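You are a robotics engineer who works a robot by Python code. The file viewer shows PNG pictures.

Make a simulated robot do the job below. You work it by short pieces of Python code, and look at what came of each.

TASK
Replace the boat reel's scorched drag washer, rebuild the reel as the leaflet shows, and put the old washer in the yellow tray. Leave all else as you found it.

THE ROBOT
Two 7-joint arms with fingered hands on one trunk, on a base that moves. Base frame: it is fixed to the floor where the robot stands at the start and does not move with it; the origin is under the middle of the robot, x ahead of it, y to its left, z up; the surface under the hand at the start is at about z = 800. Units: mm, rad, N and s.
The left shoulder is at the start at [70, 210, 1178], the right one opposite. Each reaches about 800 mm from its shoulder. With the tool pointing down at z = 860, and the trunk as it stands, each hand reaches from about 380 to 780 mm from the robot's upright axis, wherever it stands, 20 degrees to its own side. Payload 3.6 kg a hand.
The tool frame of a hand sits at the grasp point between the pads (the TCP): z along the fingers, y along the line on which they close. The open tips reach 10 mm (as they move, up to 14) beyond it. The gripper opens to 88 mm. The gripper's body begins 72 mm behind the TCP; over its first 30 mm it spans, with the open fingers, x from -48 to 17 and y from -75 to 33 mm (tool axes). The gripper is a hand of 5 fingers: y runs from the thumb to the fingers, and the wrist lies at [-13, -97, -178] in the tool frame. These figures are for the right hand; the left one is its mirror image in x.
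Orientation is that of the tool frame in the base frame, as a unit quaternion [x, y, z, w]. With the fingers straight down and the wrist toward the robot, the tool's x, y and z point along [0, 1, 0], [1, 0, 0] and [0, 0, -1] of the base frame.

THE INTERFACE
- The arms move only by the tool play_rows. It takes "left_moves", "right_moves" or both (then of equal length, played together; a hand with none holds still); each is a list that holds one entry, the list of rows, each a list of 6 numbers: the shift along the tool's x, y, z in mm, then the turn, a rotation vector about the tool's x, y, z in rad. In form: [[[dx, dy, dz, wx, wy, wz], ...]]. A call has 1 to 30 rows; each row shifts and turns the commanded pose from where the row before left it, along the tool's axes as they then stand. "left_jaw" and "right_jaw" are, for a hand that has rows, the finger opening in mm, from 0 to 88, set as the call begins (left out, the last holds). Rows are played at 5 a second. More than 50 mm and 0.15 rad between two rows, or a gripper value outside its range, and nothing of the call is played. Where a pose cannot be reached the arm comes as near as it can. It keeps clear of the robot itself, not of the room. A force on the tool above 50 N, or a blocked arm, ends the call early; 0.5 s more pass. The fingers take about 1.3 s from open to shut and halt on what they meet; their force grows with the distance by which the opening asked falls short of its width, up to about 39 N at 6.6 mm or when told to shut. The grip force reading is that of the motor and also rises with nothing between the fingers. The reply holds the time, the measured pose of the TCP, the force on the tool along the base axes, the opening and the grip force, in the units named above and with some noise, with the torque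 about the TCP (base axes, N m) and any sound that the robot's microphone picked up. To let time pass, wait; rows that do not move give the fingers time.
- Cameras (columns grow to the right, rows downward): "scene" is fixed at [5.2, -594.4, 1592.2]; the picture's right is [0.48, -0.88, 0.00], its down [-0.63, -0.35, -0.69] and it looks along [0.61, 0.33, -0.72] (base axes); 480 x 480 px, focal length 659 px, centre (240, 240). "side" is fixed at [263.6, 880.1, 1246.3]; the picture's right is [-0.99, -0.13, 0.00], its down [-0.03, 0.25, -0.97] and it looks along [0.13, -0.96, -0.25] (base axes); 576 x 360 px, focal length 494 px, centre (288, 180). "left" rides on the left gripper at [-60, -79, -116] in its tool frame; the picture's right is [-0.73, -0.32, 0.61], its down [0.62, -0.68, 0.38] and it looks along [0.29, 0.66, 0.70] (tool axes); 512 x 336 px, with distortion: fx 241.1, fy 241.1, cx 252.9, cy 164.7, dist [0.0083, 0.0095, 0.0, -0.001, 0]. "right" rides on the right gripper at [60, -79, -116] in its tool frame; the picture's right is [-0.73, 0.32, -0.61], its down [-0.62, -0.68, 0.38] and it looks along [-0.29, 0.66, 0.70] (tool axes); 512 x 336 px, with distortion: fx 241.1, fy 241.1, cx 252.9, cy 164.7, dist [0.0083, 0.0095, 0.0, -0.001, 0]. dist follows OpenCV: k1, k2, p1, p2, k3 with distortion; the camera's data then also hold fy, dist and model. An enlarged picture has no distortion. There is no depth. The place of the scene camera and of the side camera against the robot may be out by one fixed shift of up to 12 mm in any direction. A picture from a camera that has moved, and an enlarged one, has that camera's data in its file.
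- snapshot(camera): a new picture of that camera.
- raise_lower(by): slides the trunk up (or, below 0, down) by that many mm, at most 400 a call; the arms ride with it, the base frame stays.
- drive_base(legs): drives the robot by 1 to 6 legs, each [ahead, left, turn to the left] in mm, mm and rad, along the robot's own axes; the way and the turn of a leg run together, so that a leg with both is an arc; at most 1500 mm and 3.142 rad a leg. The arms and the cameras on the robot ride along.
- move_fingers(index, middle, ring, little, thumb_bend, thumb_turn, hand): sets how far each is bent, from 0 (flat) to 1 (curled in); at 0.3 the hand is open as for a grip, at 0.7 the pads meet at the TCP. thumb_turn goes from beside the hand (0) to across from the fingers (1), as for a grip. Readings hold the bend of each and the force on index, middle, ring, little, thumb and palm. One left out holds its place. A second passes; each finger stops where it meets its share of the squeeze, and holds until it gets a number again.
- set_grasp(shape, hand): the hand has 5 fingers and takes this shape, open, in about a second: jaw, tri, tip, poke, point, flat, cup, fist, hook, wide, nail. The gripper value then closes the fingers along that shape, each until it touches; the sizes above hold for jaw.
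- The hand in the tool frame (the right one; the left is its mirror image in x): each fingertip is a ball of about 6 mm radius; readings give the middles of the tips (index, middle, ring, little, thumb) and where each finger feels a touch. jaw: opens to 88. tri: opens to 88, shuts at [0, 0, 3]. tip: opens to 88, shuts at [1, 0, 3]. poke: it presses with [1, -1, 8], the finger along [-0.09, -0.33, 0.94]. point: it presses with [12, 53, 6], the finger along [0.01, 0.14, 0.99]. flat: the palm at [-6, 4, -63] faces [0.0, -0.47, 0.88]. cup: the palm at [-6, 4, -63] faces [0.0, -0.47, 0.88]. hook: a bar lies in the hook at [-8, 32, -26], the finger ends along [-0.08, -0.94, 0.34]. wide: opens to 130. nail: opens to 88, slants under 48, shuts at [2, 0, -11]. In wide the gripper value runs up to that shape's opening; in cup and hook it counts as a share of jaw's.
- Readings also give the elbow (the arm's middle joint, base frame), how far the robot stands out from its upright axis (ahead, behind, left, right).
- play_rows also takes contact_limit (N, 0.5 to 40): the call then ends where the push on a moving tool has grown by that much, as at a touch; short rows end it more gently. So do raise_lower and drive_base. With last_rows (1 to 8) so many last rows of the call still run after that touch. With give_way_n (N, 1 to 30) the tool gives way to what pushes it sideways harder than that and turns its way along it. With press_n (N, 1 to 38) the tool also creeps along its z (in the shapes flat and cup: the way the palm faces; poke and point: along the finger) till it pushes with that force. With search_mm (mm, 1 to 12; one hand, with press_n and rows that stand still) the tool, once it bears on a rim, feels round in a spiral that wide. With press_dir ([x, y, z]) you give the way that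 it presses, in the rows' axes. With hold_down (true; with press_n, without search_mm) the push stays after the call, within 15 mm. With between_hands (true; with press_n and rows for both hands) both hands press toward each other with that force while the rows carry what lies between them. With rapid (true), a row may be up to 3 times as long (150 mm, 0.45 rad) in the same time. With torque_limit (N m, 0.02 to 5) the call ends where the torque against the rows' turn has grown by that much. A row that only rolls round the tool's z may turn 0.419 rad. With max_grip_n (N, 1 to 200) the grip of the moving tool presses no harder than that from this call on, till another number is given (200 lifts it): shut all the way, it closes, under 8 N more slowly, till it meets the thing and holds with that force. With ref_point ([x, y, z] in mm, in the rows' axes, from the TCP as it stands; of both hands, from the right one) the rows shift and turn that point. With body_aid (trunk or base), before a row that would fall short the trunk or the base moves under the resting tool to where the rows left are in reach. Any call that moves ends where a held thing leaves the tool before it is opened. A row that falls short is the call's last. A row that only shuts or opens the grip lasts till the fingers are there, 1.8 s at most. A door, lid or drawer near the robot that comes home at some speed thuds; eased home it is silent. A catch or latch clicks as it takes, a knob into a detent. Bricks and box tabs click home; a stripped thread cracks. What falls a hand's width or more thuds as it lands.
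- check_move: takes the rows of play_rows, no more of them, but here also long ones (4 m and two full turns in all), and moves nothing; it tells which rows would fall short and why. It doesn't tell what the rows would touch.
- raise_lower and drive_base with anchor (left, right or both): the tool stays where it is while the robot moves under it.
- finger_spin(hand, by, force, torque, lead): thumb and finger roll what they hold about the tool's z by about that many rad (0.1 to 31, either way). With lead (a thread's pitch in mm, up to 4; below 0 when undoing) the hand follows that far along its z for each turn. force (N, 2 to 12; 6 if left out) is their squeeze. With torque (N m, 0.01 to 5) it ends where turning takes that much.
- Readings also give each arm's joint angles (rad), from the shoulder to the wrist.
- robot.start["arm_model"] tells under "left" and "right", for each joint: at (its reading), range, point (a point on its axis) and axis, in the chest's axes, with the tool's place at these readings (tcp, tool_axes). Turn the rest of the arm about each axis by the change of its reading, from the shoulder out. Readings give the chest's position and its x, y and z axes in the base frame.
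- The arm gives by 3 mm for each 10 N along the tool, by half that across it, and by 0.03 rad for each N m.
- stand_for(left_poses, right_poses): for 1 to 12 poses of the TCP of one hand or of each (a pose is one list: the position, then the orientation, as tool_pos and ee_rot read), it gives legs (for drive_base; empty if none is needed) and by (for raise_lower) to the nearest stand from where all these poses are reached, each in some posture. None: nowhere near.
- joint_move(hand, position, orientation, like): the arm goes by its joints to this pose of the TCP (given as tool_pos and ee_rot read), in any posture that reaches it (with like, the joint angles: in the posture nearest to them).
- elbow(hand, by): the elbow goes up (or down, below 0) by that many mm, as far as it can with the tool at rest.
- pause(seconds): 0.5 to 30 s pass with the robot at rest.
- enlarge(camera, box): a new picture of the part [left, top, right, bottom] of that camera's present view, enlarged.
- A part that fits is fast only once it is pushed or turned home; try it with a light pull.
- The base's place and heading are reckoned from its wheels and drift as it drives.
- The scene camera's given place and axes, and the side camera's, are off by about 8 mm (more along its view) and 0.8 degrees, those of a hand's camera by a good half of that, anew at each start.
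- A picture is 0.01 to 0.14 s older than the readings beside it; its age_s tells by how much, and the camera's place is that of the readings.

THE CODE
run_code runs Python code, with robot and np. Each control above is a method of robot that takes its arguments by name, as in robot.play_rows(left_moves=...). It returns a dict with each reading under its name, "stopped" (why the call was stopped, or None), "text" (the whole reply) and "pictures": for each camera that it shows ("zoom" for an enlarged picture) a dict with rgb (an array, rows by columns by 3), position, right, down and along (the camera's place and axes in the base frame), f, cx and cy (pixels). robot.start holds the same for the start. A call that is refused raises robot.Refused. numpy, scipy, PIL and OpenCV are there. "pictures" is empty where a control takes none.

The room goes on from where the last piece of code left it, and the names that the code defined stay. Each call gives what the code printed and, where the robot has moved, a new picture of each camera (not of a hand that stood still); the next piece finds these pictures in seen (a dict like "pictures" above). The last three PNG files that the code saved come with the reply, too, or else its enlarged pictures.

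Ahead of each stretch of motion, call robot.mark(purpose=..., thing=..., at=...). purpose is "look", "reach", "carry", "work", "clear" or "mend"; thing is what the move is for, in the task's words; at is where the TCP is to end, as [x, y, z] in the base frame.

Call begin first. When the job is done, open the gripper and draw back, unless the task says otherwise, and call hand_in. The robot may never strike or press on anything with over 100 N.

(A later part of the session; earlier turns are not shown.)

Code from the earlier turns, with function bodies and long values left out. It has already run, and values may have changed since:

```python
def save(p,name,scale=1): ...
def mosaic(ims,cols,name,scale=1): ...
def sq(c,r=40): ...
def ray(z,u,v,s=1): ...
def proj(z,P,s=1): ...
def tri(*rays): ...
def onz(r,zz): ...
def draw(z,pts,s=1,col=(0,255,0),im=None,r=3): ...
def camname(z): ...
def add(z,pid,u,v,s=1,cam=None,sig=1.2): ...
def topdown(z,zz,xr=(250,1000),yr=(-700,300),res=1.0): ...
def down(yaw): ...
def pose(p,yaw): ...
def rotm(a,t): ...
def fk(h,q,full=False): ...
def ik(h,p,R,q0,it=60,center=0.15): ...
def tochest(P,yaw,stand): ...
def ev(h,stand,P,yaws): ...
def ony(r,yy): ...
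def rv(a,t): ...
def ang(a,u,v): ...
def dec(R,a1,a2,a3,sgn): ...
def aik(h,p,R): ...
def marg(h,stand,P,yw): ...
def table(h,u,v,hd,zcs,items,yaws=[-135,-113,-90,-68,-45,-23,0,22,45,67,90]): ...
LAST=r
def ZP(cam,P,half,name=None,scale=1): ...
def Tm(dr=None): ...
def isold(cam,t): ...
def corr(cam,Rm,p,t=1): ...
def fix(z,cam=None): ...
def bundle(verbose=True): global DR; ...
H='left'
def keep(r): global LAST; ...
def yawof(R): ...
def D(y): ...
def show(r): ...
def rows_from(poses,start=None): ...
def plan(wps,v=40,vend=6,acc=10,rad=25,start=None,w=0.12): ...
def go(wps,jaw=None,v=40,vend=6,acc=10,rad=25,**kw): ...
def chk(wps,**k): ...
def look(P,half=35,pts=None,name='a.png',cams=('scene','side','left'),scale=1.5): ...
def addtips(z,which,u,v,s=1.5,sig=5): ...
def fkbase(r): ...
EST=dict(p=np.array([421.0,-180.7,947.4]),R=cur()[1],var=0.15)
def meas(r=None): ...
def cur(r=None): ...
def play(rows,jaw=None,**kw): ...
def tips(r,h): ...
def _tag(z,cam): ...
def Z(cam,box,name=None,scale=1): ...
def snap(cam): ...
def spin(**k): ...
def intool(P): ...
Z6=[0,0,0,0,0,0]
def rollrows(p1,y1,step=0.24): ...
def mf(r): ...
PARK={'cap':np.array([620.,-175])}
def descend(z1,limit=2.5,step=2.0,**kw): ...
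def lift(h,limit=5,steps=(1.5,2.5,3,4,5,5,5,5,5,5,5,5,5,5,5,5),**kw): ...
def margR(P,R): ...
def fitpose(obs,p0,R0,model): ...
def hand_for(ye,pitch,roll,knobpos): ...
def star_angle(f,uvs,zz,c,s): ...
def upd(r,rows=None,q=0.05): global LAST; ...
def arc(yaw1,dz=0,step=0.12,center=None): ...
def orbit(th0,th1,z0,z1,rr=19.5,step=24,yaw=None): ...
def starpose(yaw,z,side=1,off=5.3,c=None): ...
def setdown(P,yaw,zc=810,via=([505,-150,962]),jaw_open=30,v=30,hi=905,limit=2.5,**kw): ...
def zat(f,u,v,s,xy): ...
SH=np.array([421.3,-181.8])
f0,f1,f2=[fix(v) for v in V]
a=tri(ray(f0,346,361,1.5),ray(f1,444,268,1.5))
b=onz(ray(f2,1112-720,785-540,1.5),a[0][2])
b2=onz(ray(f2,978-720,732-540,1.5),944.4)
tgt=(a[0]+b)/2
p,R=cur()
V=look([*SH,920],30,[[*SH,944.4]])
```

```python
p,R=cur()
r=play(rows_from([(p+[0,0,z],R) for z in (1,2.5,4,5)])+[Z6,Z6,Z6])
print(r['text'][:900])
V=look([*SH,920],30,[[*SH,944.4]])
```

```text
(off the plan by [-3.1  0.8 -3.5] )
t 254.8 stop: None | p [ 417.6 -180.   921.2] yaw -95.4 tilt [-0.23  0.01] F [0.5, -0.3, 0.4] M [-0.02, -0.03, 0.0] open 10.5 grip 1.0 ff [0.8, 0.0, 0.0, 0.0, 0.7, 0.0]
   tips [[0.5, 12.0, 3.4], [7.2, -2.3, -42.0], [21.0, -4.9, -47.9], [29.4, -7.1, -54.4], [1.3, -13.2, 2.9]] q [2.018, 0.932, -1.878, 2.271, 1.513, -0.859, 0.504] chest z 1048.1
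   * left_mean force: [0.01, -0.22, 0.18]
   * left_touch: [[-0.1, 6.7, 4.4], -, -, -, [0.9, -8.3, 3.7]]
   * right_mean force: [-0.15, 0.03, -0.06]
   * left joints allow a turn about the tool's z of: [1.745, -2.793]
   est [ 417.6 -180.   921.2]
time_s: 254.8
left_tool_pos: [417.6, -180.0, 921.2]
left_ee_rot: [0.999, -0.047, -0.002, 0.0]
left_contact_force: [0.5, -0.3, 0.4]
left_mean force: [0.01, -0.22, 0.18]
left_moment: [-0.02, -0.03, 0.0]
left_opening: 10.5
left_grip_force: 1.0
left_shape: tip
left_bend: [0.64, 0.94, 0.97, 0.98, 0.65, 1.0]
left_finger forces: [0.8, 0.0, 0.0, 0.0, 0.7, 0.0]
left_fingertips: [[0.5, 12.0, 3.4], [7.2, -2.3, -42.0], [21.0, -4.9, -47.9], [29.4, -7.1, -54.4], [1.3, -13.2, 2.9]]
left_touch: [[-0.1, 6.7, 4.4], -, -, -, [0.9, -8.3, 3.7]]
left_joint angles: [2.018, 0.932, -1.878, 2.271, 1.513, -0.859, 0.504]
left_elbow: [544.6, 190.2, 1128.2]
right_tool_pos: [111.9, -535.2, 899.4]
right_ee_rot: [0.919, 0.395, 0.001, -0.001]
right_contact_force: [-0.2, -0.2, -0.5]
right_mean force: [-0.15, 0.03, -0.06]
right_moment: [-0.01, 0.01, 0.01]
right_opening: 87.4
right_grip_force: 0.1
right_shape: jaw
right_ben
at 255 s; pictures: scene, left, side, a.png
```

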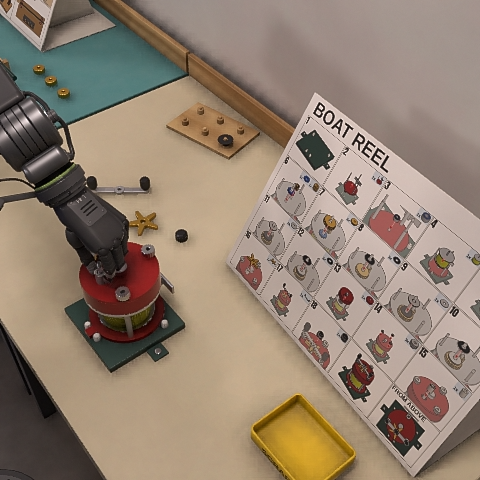

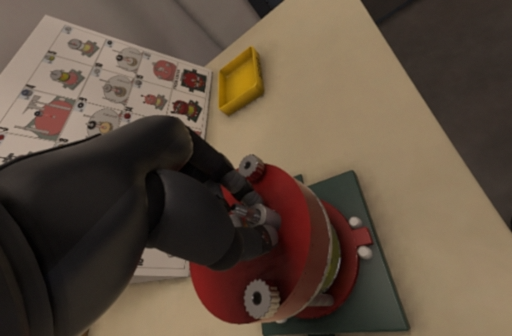

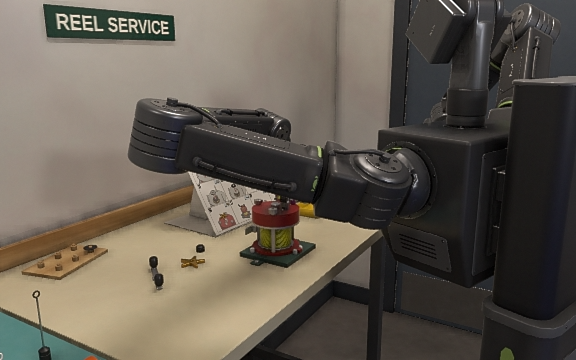

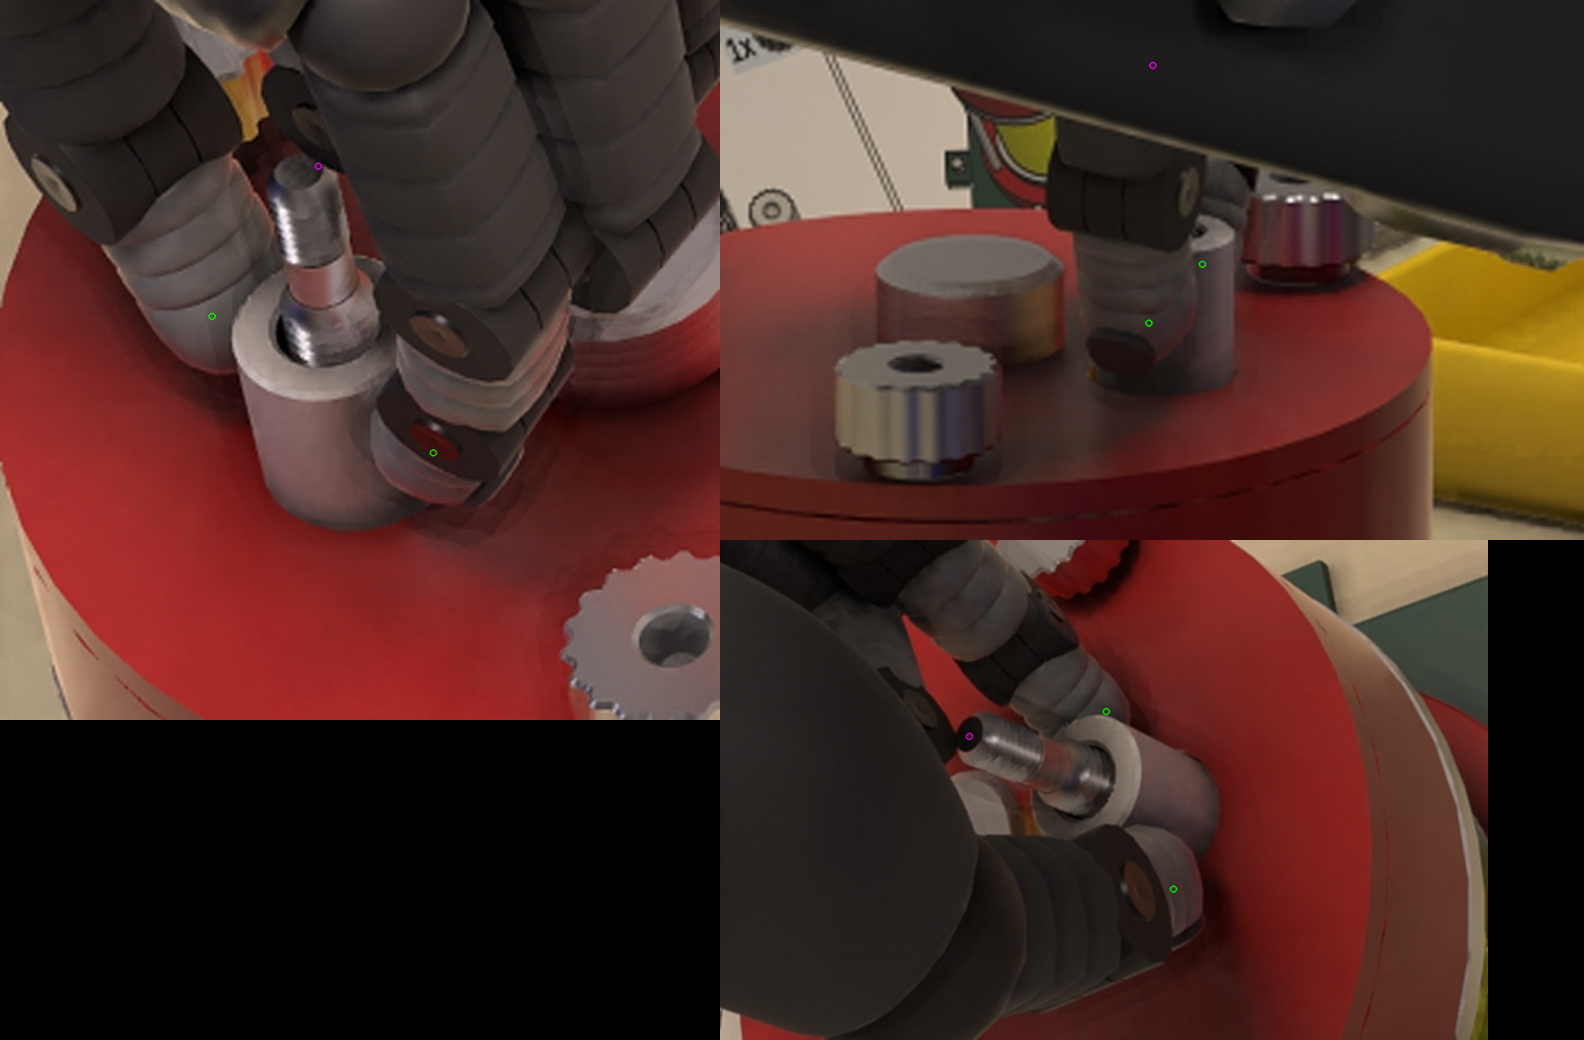

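```python
LOG=[]
def fkp(r): return fkbase(r)[0]
print('fk',fkp(LAST),'reading',meas()[0])
EST['p']=np.array([419.6,-180.6,923.6])
p,R=cur()
r=play(rows_from([(p+[0,0,z],R) for z in (0.3,0.8,2,4,6.5,9,11,12)])+[Z6,Z6],jaw=9,max_grip_n=3)
print('fk',fkp(LAST),'reading',meas()[0])
V=look([*SH,925],30,[[*SH,944.4]])
```

```text
fk [ 416.66 -176.7   922.9 ] reading [ 417.6 -180.   921.2]
t 256.9 stop: None | p [ 420.1 -180.5  934. ] yaw -95.4 tilt [-0.23  0.01] F [-1.6, -1.4, 0.0] M [-0.05, -0.01, 0.01] open 10.0 grip 3.3 ff [3.4, 0.0, 0.1, 0.0, 2.5, 0.1]
   tips [[-0.9, 11.6, 3.8], [8.0, -3.1, -43.7], [21.2, -5.2, -49.9], [30.0, -7.5, -55.5], [1.7, -12.2, 3.0]] q [2.035, 0.937, -1.857, 2.26, 1.557, -0.88, 0.482] chest z 1048.1
   * left_mean force: [0.05, -0.98, 0.0]
   * left_touch: [[-0.2, 7.8, 3.9], -, -, -, [0.5, -7.3, 1.9]]
   * right_mean force: [0.28, -0.11, -0.08]
   * left joints allow a turn about the tool's z of: [1.745, -2.618]
   est [ 419.88 -180.54  934.7 ]
fk [ 418.46 -176.34  934.37] reading [ 420.1 -180.5  934. ]
at 257 s; pictures: scene, left, side, a.png
```

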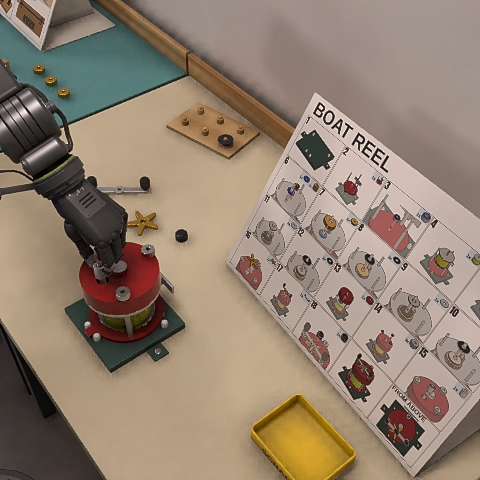

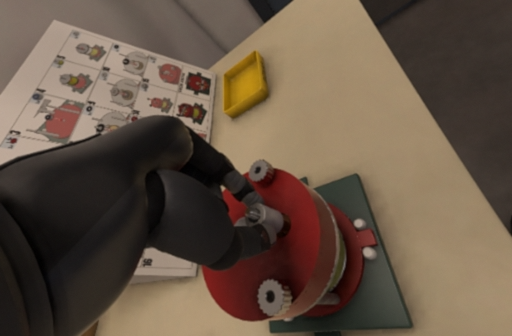

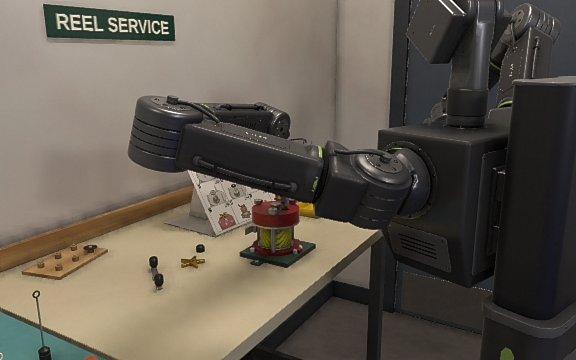

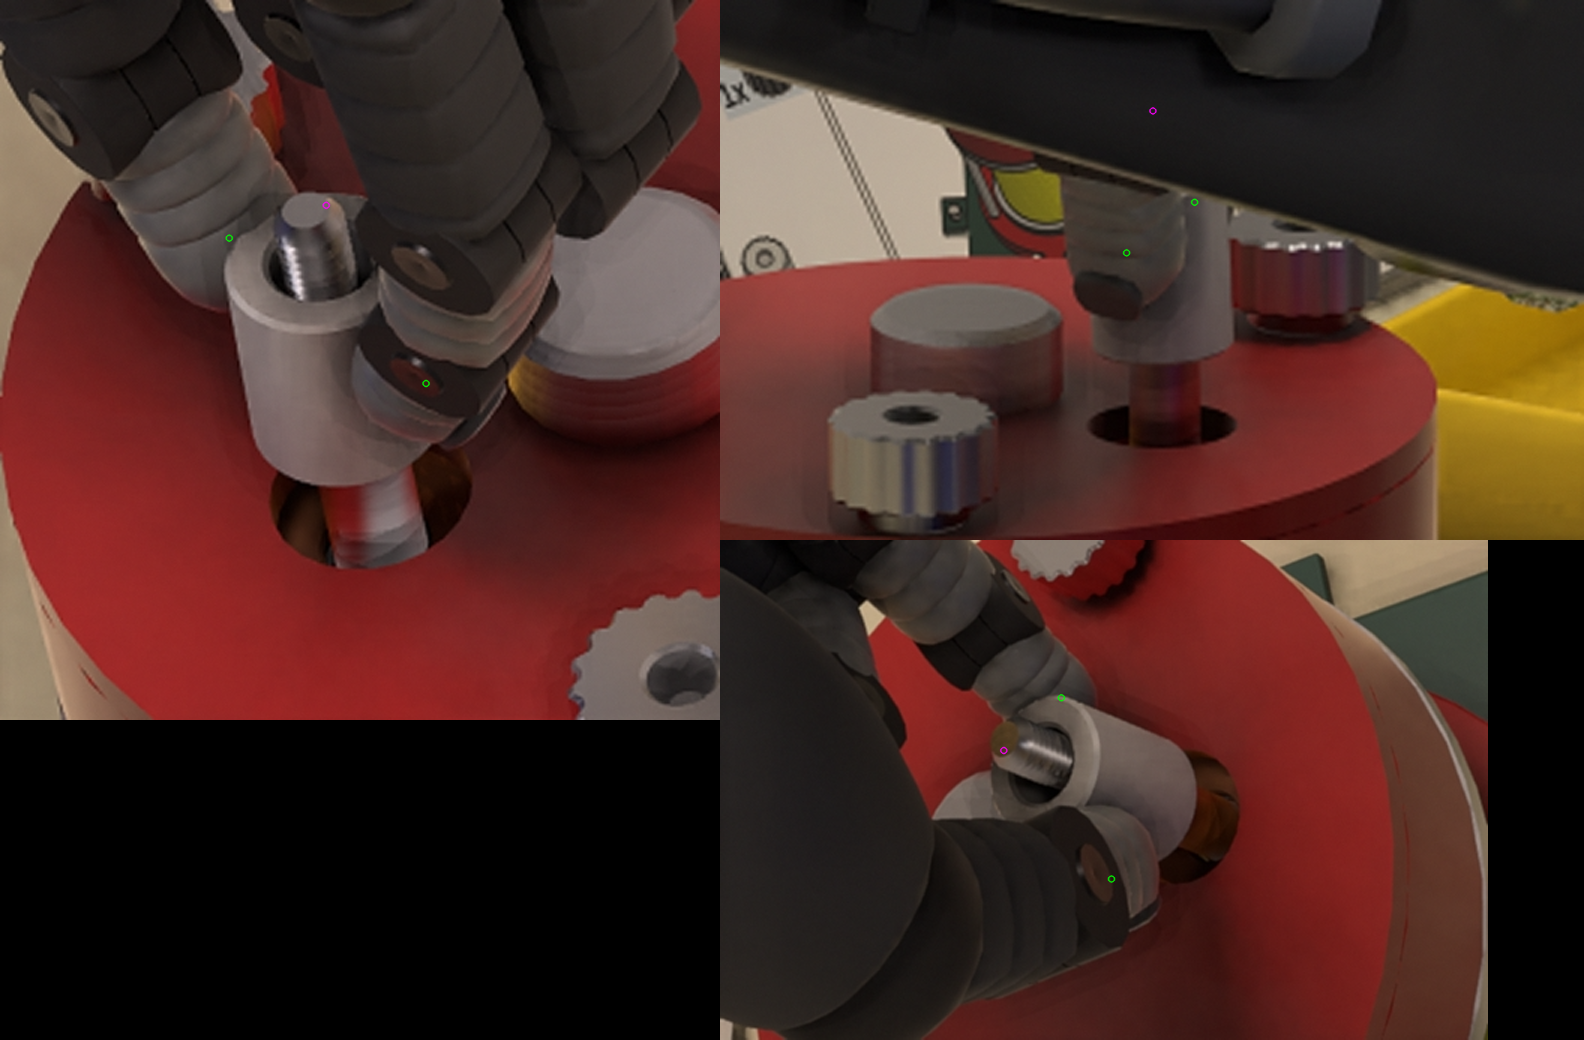

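```python
P=PARK['sleeve']=np.array([680.,-145])
robot.mark(purpose='carry',thing='spacer sleeve',at=[*P,819])
p,R=cur()
r=go([(p+[0,-0.4,42],R),([520,-165,976],-75),([*P,920],-50),([*P,826],-50)],rad=14,vend=4,v=28,acc=6)
V=look([*P,815],30)
```

```text
t 261.6 stop: None | p [ 680.2 -142.3  825.8] yaw -49.5 tilt [ 0.19 -0.18] F [-0.2, -0.3, 0.0] M [-0.01, -0.01, -0.03] open 9.6 grip 3.4 ff [2.8, 0.1, 0.1, 0.0, 2.8, 0.0]
   tips [[-1.0, 10.7, 2.7], [6.8, -2.8, -45.3], [21.4, -4.8, -52.0], [30.0, -7.5, -55.5], [1.7, -12.2, 3.0]] q [1.817, 1.049, -2.032, 1.737, 1.194, -0.785, 0.785] chest z 1048.3
   * left_touch: [[0.2, 7.5, 3.7], -, -, -, [0.9, -8.1, 3.5]]
   * left joints allow a turn about the tool's z of: [1.571, -1.745]
   est [ 680.16 -142.8   825.84]
at 262 s; pictures: scene, left, side, a.png
```

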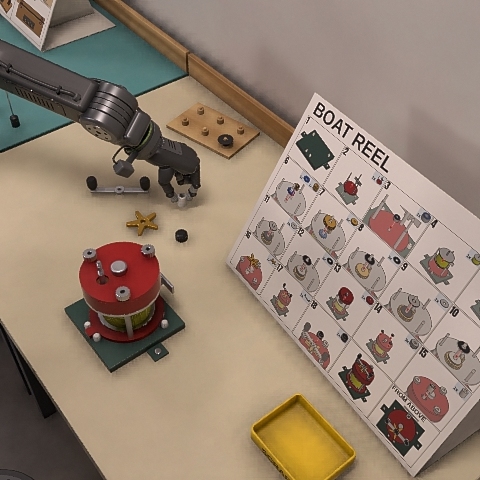

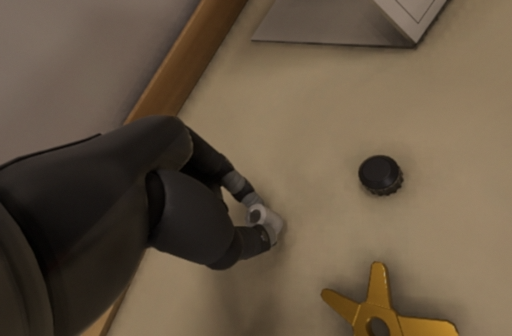

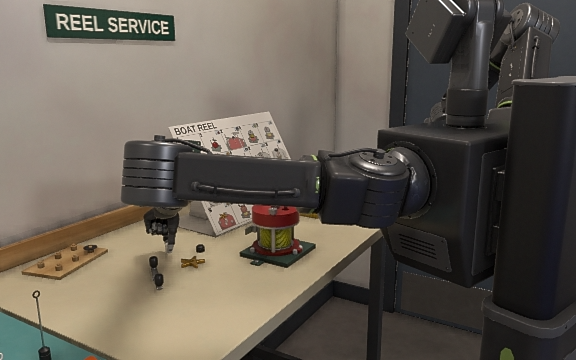

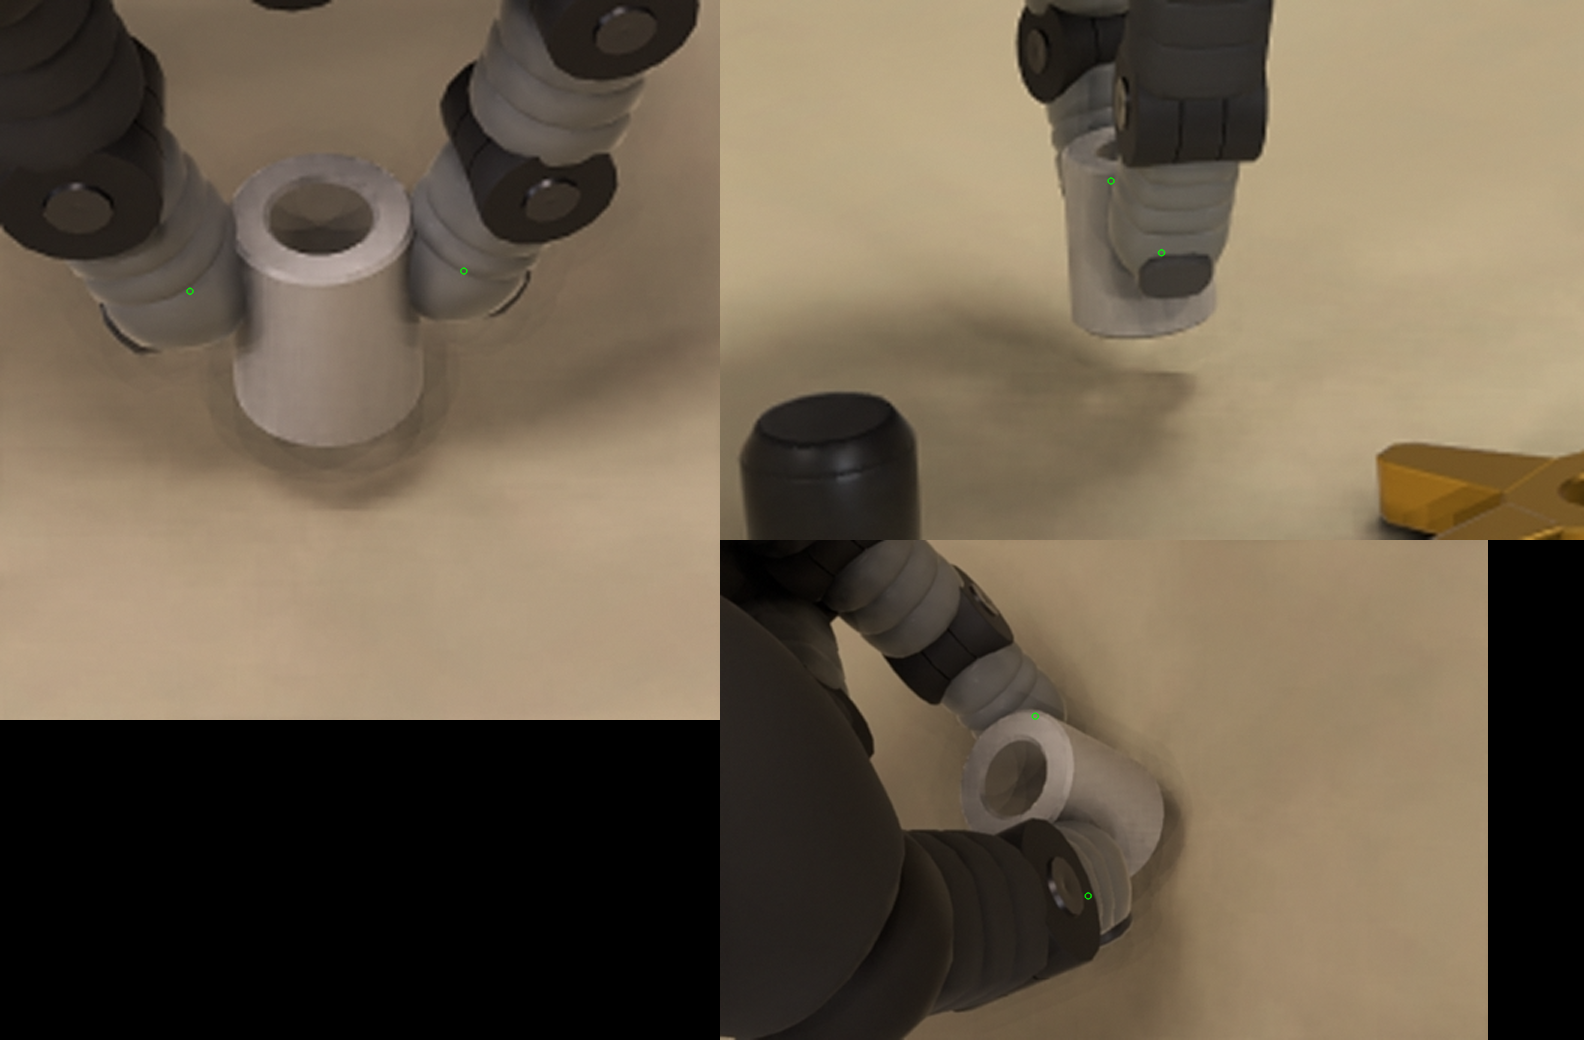

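```python
r=descend(815,limit=1.8,step=1.5)
robot.mark(purpose='clear',thing='spacer sleeve',at=[*PARK['sleeve'],870])
r=play([Z6],jaw=27)
VS=look([*PARK['sleeve'],812],25,cams=('scene','left'),name='b.png')
NUT={'F':np.array([486.6,-211.]),'R':np.array([408.5,-223.]),'L':np.array([443.,-145.3])}
N0=[ZP('scene',[*NUT[k],918],16) for k in 'FRL']+[ZP('scene',[*SH,935],16)]
mosaic([draw(fix(z),np.array([[*NUT[k],920] for k in 'FRL']+[[*SH,944.4]]),1.5) for z in N0],2,'a.png')
```

```text
t 264.1 stop: stopped in row 8 (left hand): the force on the tool changed by as much as was asked; the commanded pose now lies on the row's line, as far along as the tool got | p [ 679.  -144.4  816.9] yaw -49.5 tilt [ 0.19 -0.18] F [0.1, -0.5, 0.4] M [0.01, -0.02, -0.03] open 9.5 grip 3.2 ff [3.0, 0.1, 0.0, 0.0, 2.9, 0.1]
   tips [[-1.0, 10.7, 2.7], [6.8, -2.8, -45.3], [21.4, -4.8, -52.0], [30.0, -7.5, -55.5], [1.7, -12.2, 3.0]] q [1.791, 1.042, -2.032, 1.731, 1.168, -0.768, 0.805] chest z 1048.3
   * left_touch: [[-0.2, 7.0, 2.6], -, -, -, [1.0, -8.3, 1.7]]
   * left joints allow a turn about the tool's z of: [1.571, -1.745]
   * stopped in row 8 (left hand): the force on the tool changed by as much as was asked; the commanded pose now lies on the row's line, as far along as the tool got
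   est [ 679.  -144.4  816.9]
t 265.9 stop: None | p [ 679.1 -144.3  816.7] yaw -49.5 tilt [ 0.19 -0.18] F [-0.2, -0.6, 0.0] M [0.0, -0.02, 0.02] open 26.2 grip 0.0 ff [0.0, 0.0, 0.1, 0.0, 0.0, 0.0]
   tips [[1.1, 19.6, 4.8], [8.2, -3.5, -40.1], [21.6, -5.9, -46.8], [30.1, -7.4, -52.2], [0.0, -20.4, 3.3]] q [1.791, 1.042, -2.032, 1.731, 1.168, -0.768, 0.805] chest z 1048.3
   * left_mean force: [-0.11, -0.06, 0.24]
   * right_mean force: [-0.28, -0.03, 0.03]
   * left joints allow a turn about the tool's z of: [1.571, -1.745]
   est [ 679.05 -144.35  816.79]
at 266 s; pictures: scene, left, side, b.png, a.png
```

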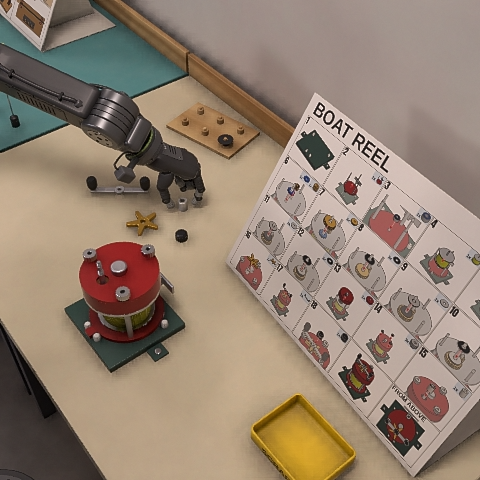

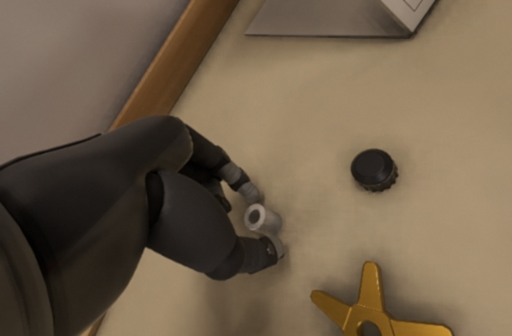

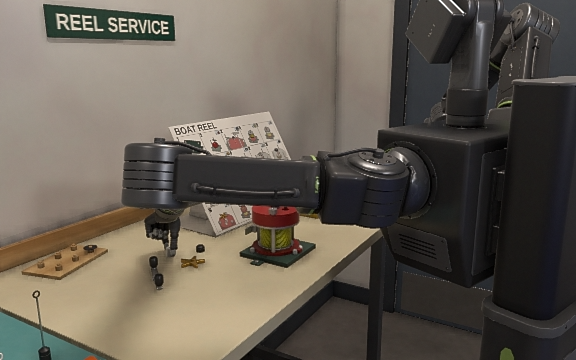

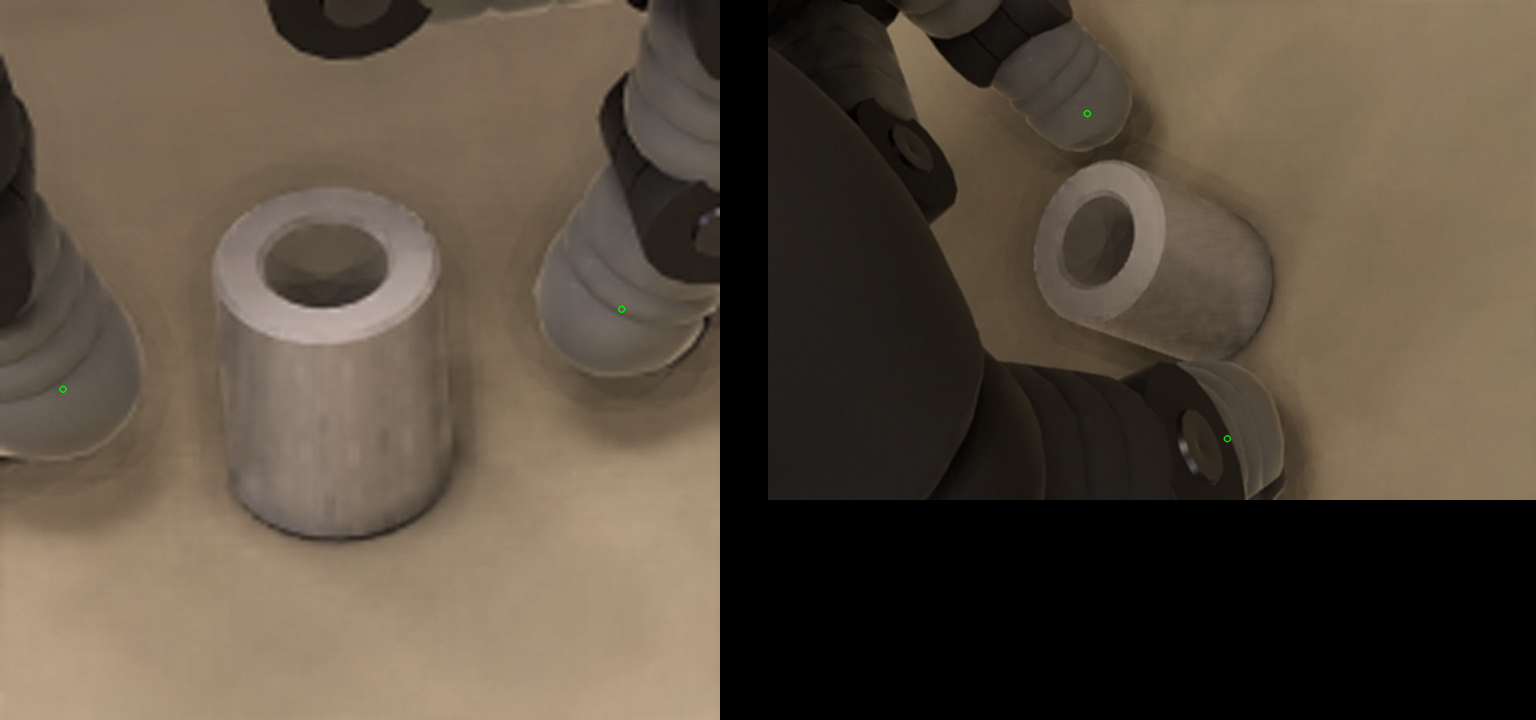

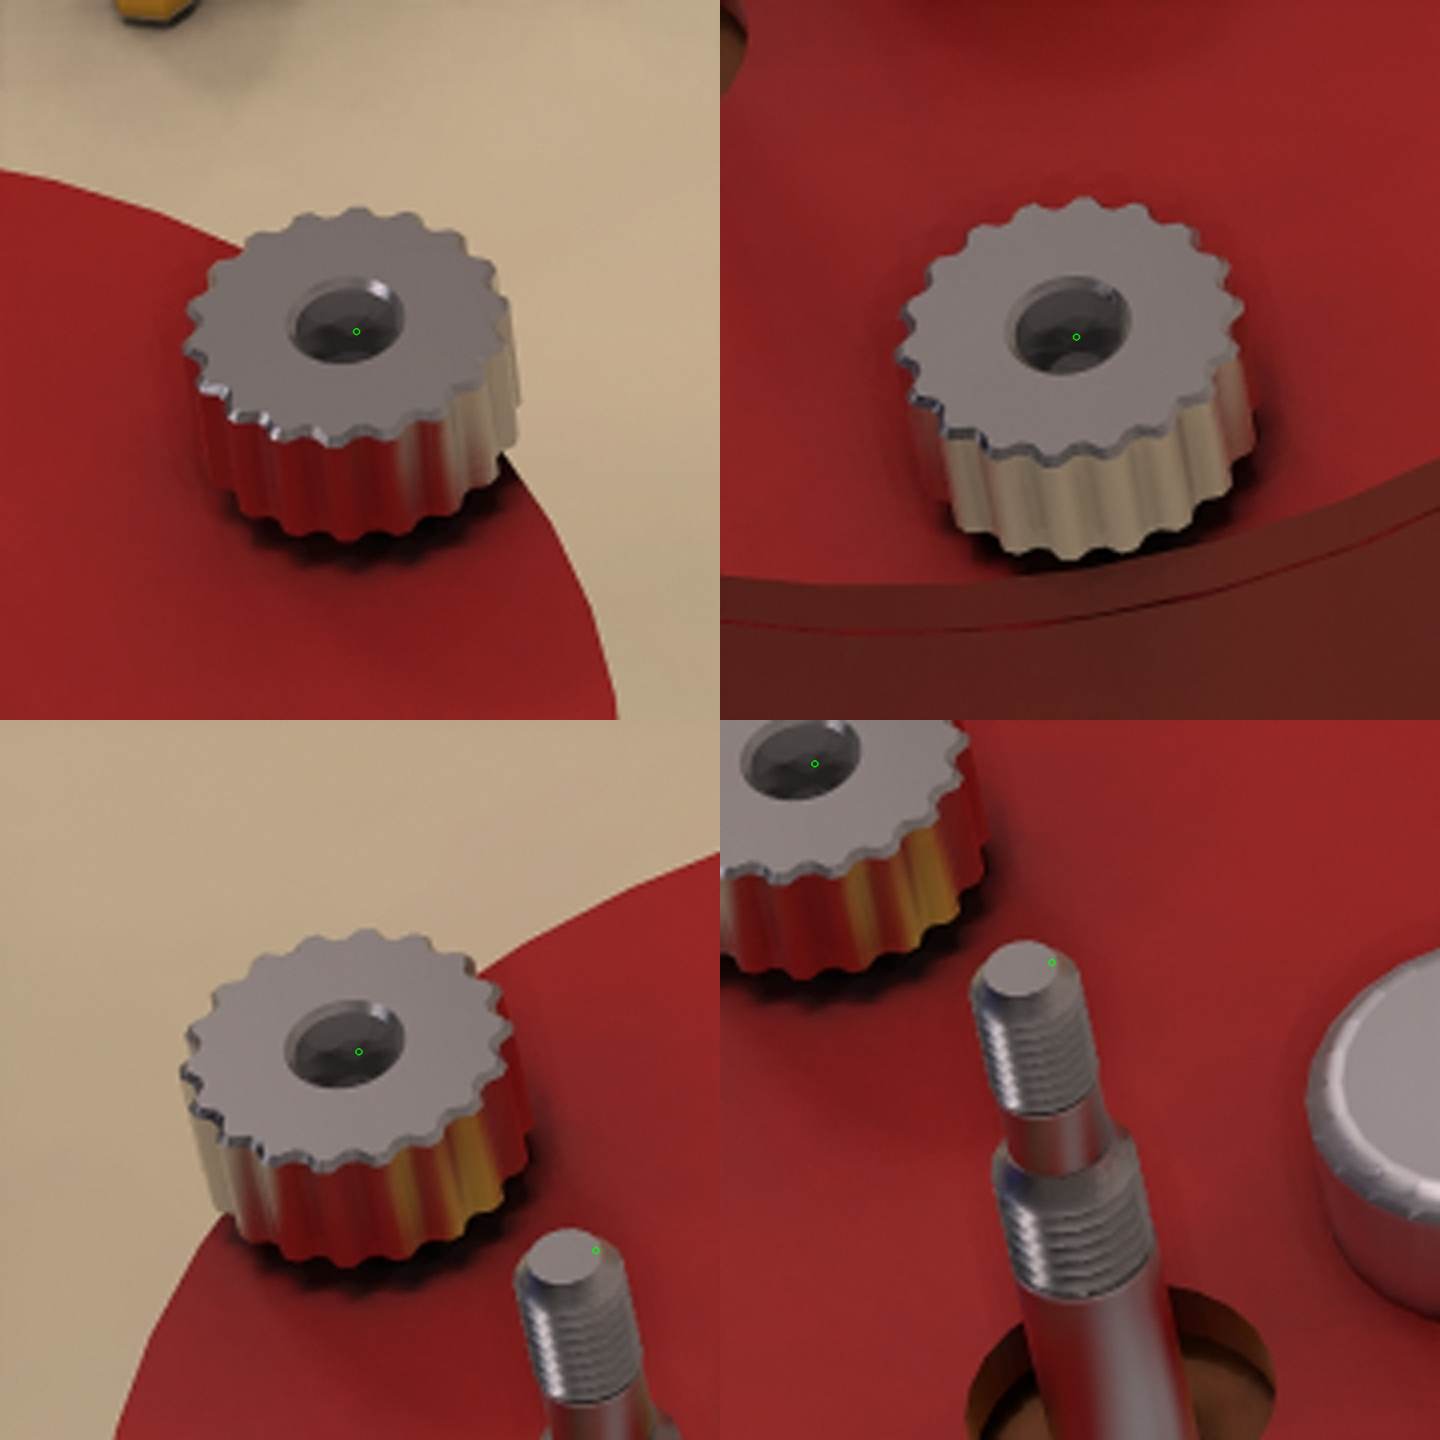

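```python
for k,z,uv in zip('FRL',N0,[(346,320),(348,325),(344,324)]): NUT[k]=onz(ray(fix(z),*uv,1.5),920.1)[:2]
SH=onz(ray(fix(N0[3]),302,248,1.5),944.4)[:2];print(NUT,SH)
PARK['sleevec']=tri(ray(fix(VS[0]),325,262,1.5),ray(fix(VS[1]),1097-768,240,1.5));print(PARK['sleevec'])
c=NUT['F']
robot.mark(purpose='reach',thing='far thumb nut',at=[*c,919.5])
p,R=cur()
r=go([(p+[0,0,60],R),([590,-175,965],-85),([*c,962],-125)],rad=45,vend=5)
r=robot.set_grasp(shape='tri',hand=H);upd(r,[]);show(r)
V=look([*c,925],40,[[*NUT[k],920.1] for k in 'FRL']+[[*SH,944.4]])
```

```text
{'F': array([ 486.97, -210.05]), 'R': array([ 408.88, -222.19]), 'L': array([ 442.98, -144.29])} [ 420.19 -180.63]
(array([ 678.31, -143.45,  822.14]), [0.26, 0.26])
t 269.7 stop: None | p [ 487.2 -207.4  961.5] yaw -124.9 tilt [0.18 0.18] F [0.1, -0.1, 0.1] M [-0.02, 0.03, -0.01] open 26.2 grip 0.0 ff [0.1, 0.1, 0.0, 0.1, 0.0, 0.0]
   tips [[1.1, 19.6, 4.8], [8.2, -3.5, -40.1], [20.8, -5.8, -45.6], [30.1, -7.4, -52.2], [0.0, -20.4, 3.3]] q [1.85, 0.853, -1.655, 1.77, 2.103, -1.101, -0.571] chest z 1049.1
   * left joints allow a turn about the tool's z of: [0.698, -2.793]
   est [ 487.16 -207.9   961.59]
t 270.6 stop: None | p [ 487.  -207.5  961.6] yaw -124.9 tilt [0.18 0.18] F [-1.3, -0.1, 0.0] M [0.04, 0.0, 0.01] open 80.0 grip 0.0 ff [0.1, 0.0, 0.0, 0.1, 0.0, 0.0]
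   tips [[-6.4, 46.4, 3.2], [8.7, 46.8, 3.8], [20.8, -5.8, -45.6], [30.1, -7.4, -52.2], [0.4, -49.4, 1.9]] q [1.85, 0.853, -1.655, 1.77, 2.103, -1.101, -0.571] chest z 1049.1
at 271 s; pictures: scene, left, side, a.png
```

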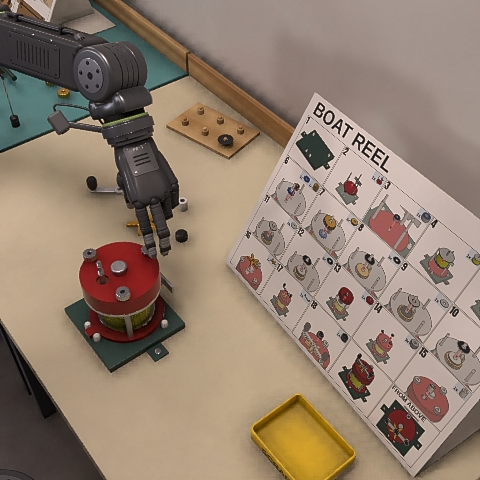

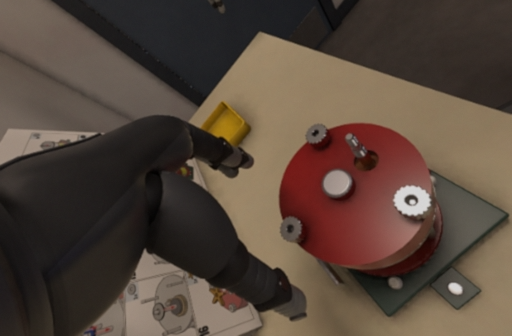

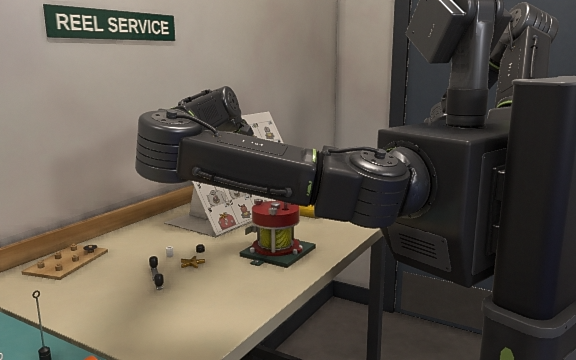

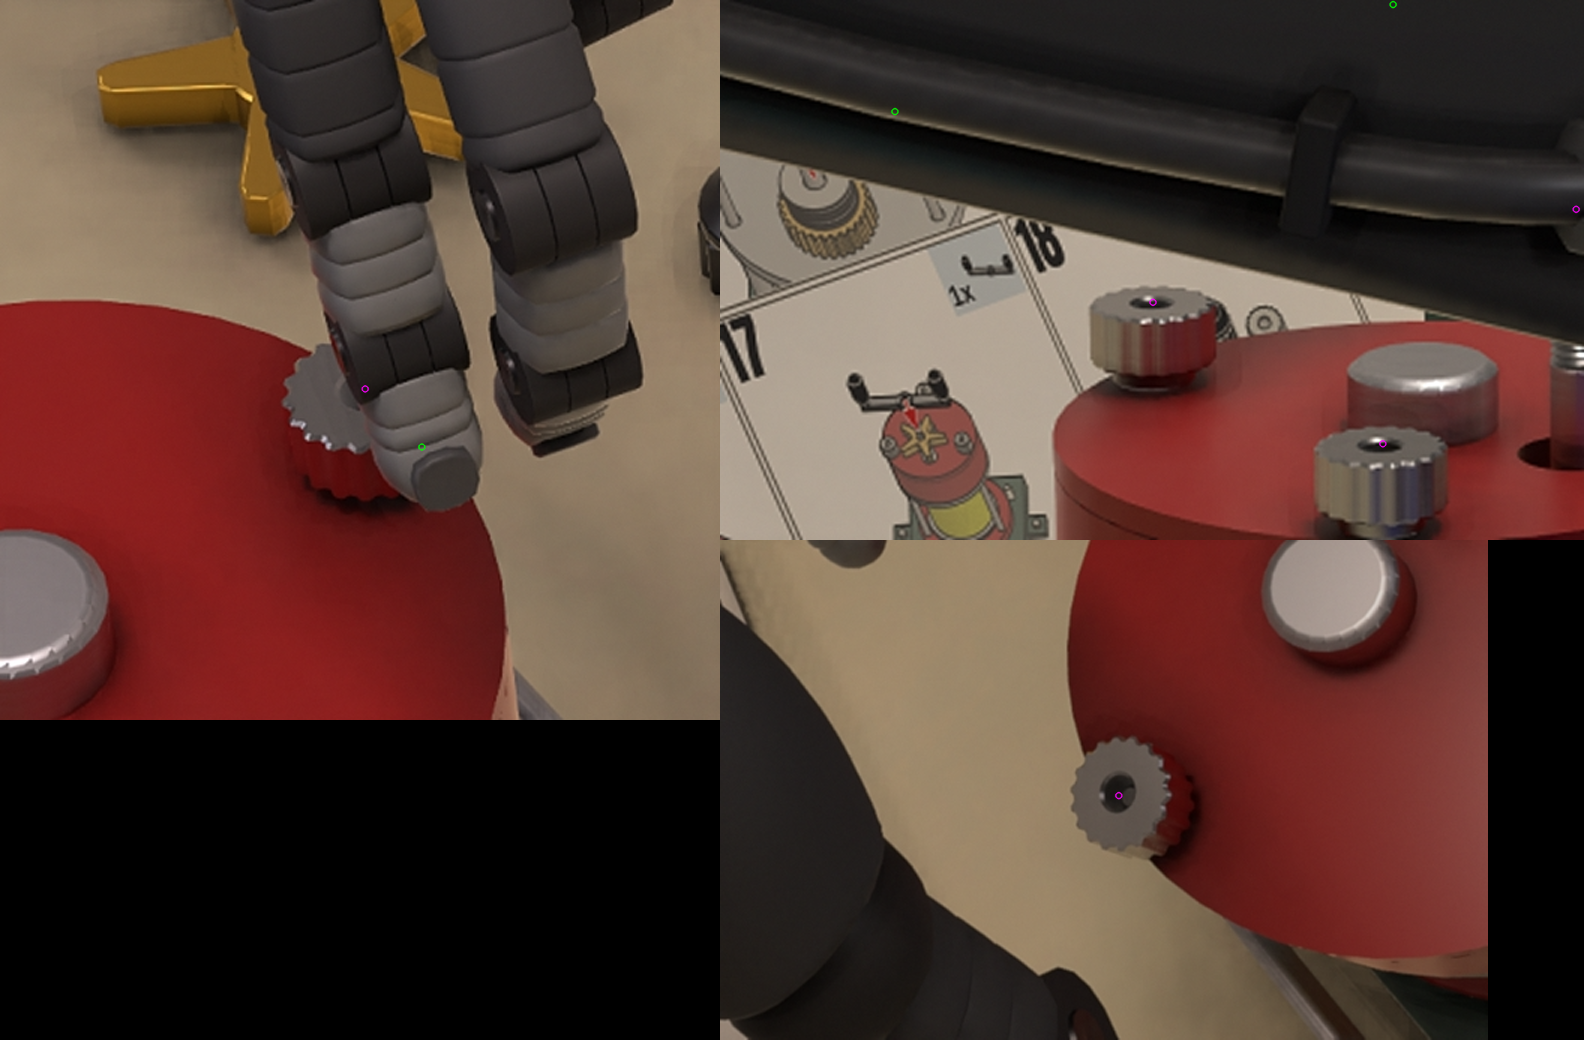

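```python
EST['p']=np.array([487.1,-208.5,961.7])
r=go([([*c,935],-125),([*c,919.8],-125)],v=14,acc=6,vend=3,jaw=27)
V=look([*c,918],25,[[*c,920.1]])
```

```text
t 272.4 stop: None | p [ 486.9 -209.2  919.3] yaw -125.3 tilt [-0.36 -0.01] F [0.6, -0.2, 0.6] M [-0.03, -0.01, 0.01] open 27.8 grip 0.0 ff [0.1, 0.0, 0.0, 0.0, 0.0, 0.0]
   tips [[-7.0, 19.5, 3.2], [8.9, 18.2, 2.8], [21.2, -6.5, -46.7], [30.1, -6.2, -52.5], [0.1, -19.8, 1.7]] q [1.782, 0.864, -1.693, 1.791, 2.068, -1.023, -0.611] chest z 1049.1
   * left joints allow a turn about the tool's z of: [0.873, -2.967]
   est [ 486.93 -209.6   919.53]
at 272 s; pictures: scene, left, side, a.png
```

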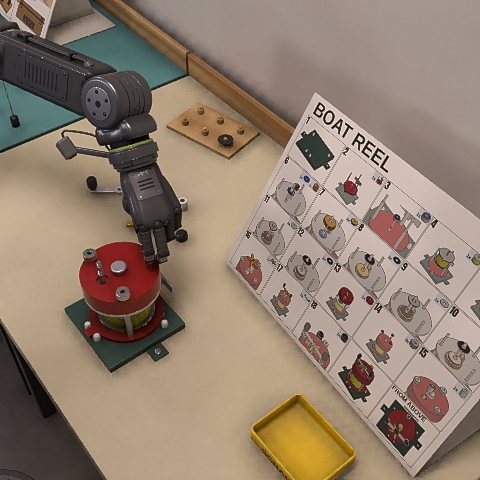

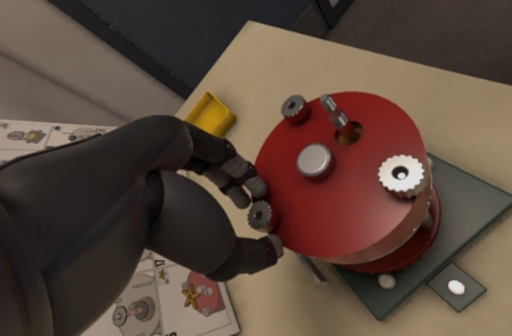

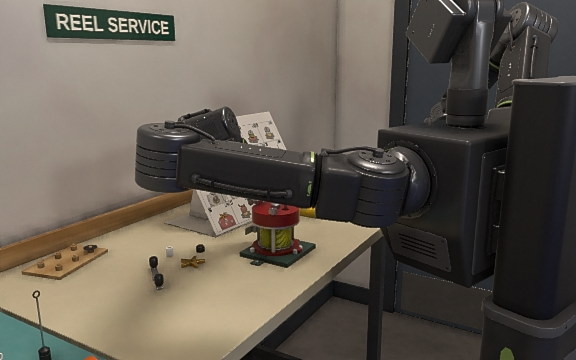

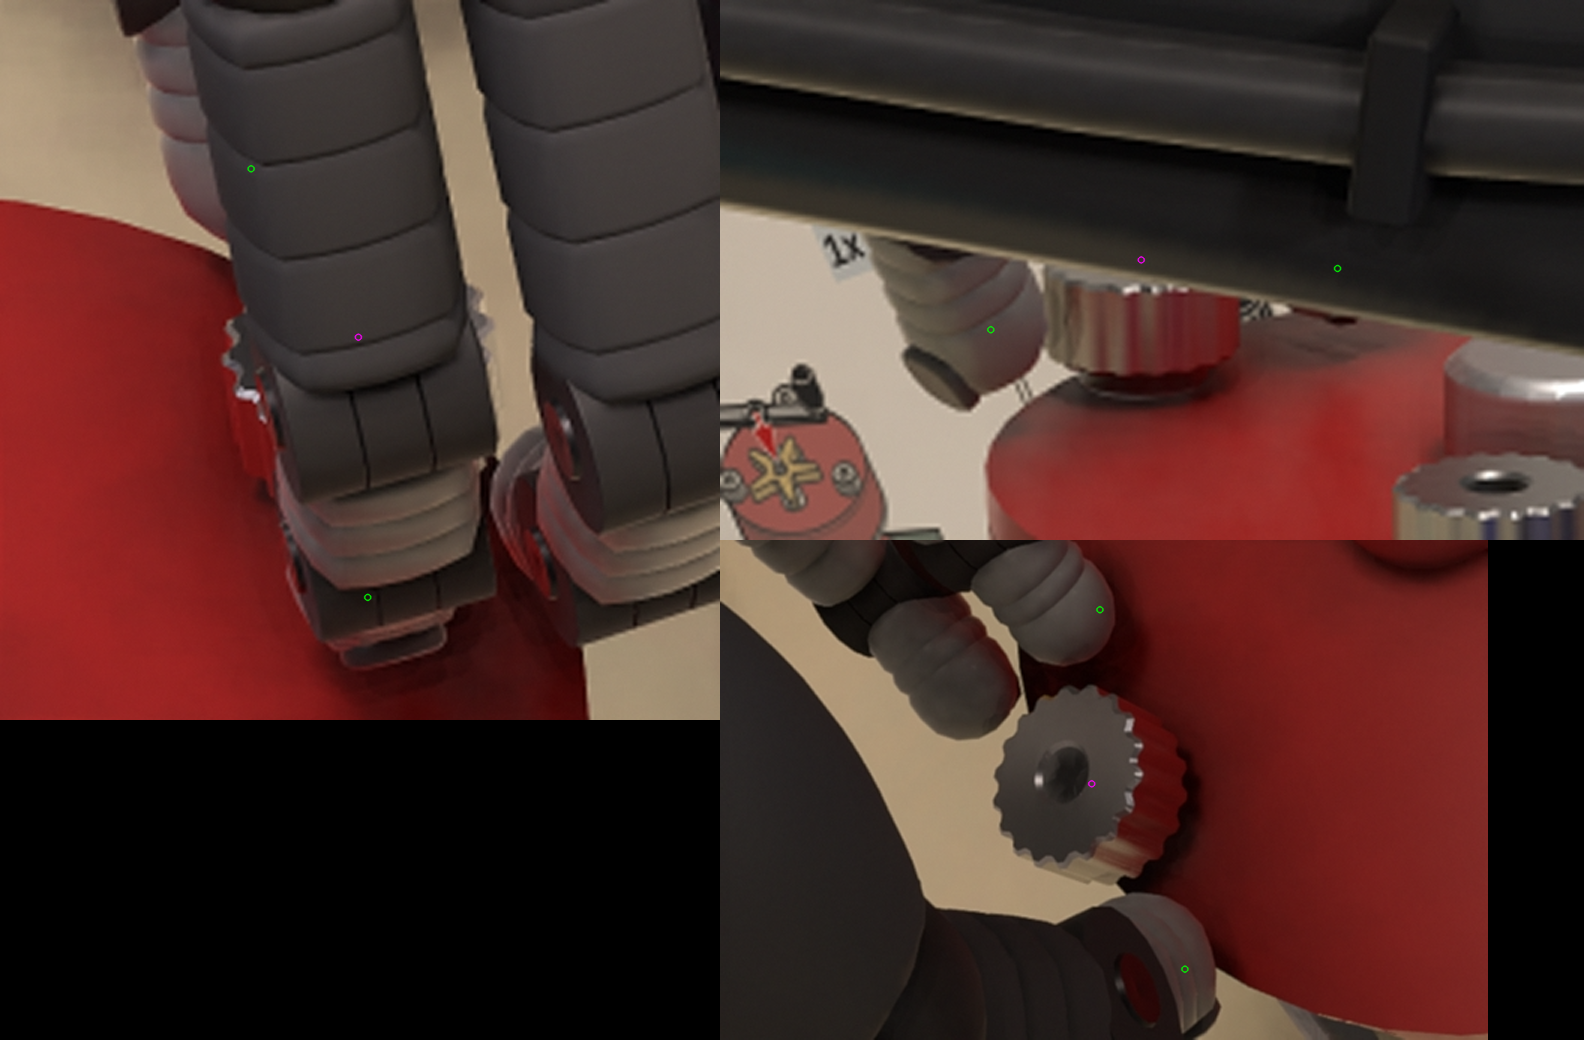

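```python
def mount(z,r):
    p,R=meas(r);return R.inv().apply(np.array(z['position'])-p),R.inv().as_matrix()@np.stack([z['right'],z['down'],z['along']],1)
for r_ in (robot.start,LAST):
    m=mount(r_['pictures']['left'],r_) if 'left' in r_['pictures'] else None;print(m)
z=robot.snapshot(camera='left')['pictures']['left'];np.set_printoptions(precision=4);print(mount(z,LAST));np.set_printoptions(precision=2)
print(LAST['left_ee_rot'],fkp(LAST),meas()[0])
```

```text
(array([ -61.03,  -78.75, -115.78]), array([[-0.73,  0.62,  0.29],
       [-0.32, -0.68,  0.66],
       [ 0.61,  0.38,  0.7 ]]))
None
(array([ -57.748 ,  -77.218 , -118.6947]), array([[-0.7241,  0.6255,  0.2904],
       [-0.3233, -0.6798,  0.6582],
       [ 0.6092,  0.3827,  0.6946]]))
[0.953, -0.303, -0.003, 0.001] [ 484.76 -205.23  921.36] [ 486.9 -209.2  919.3]
at 272 s; pictures: none, as the robot has not moved
```

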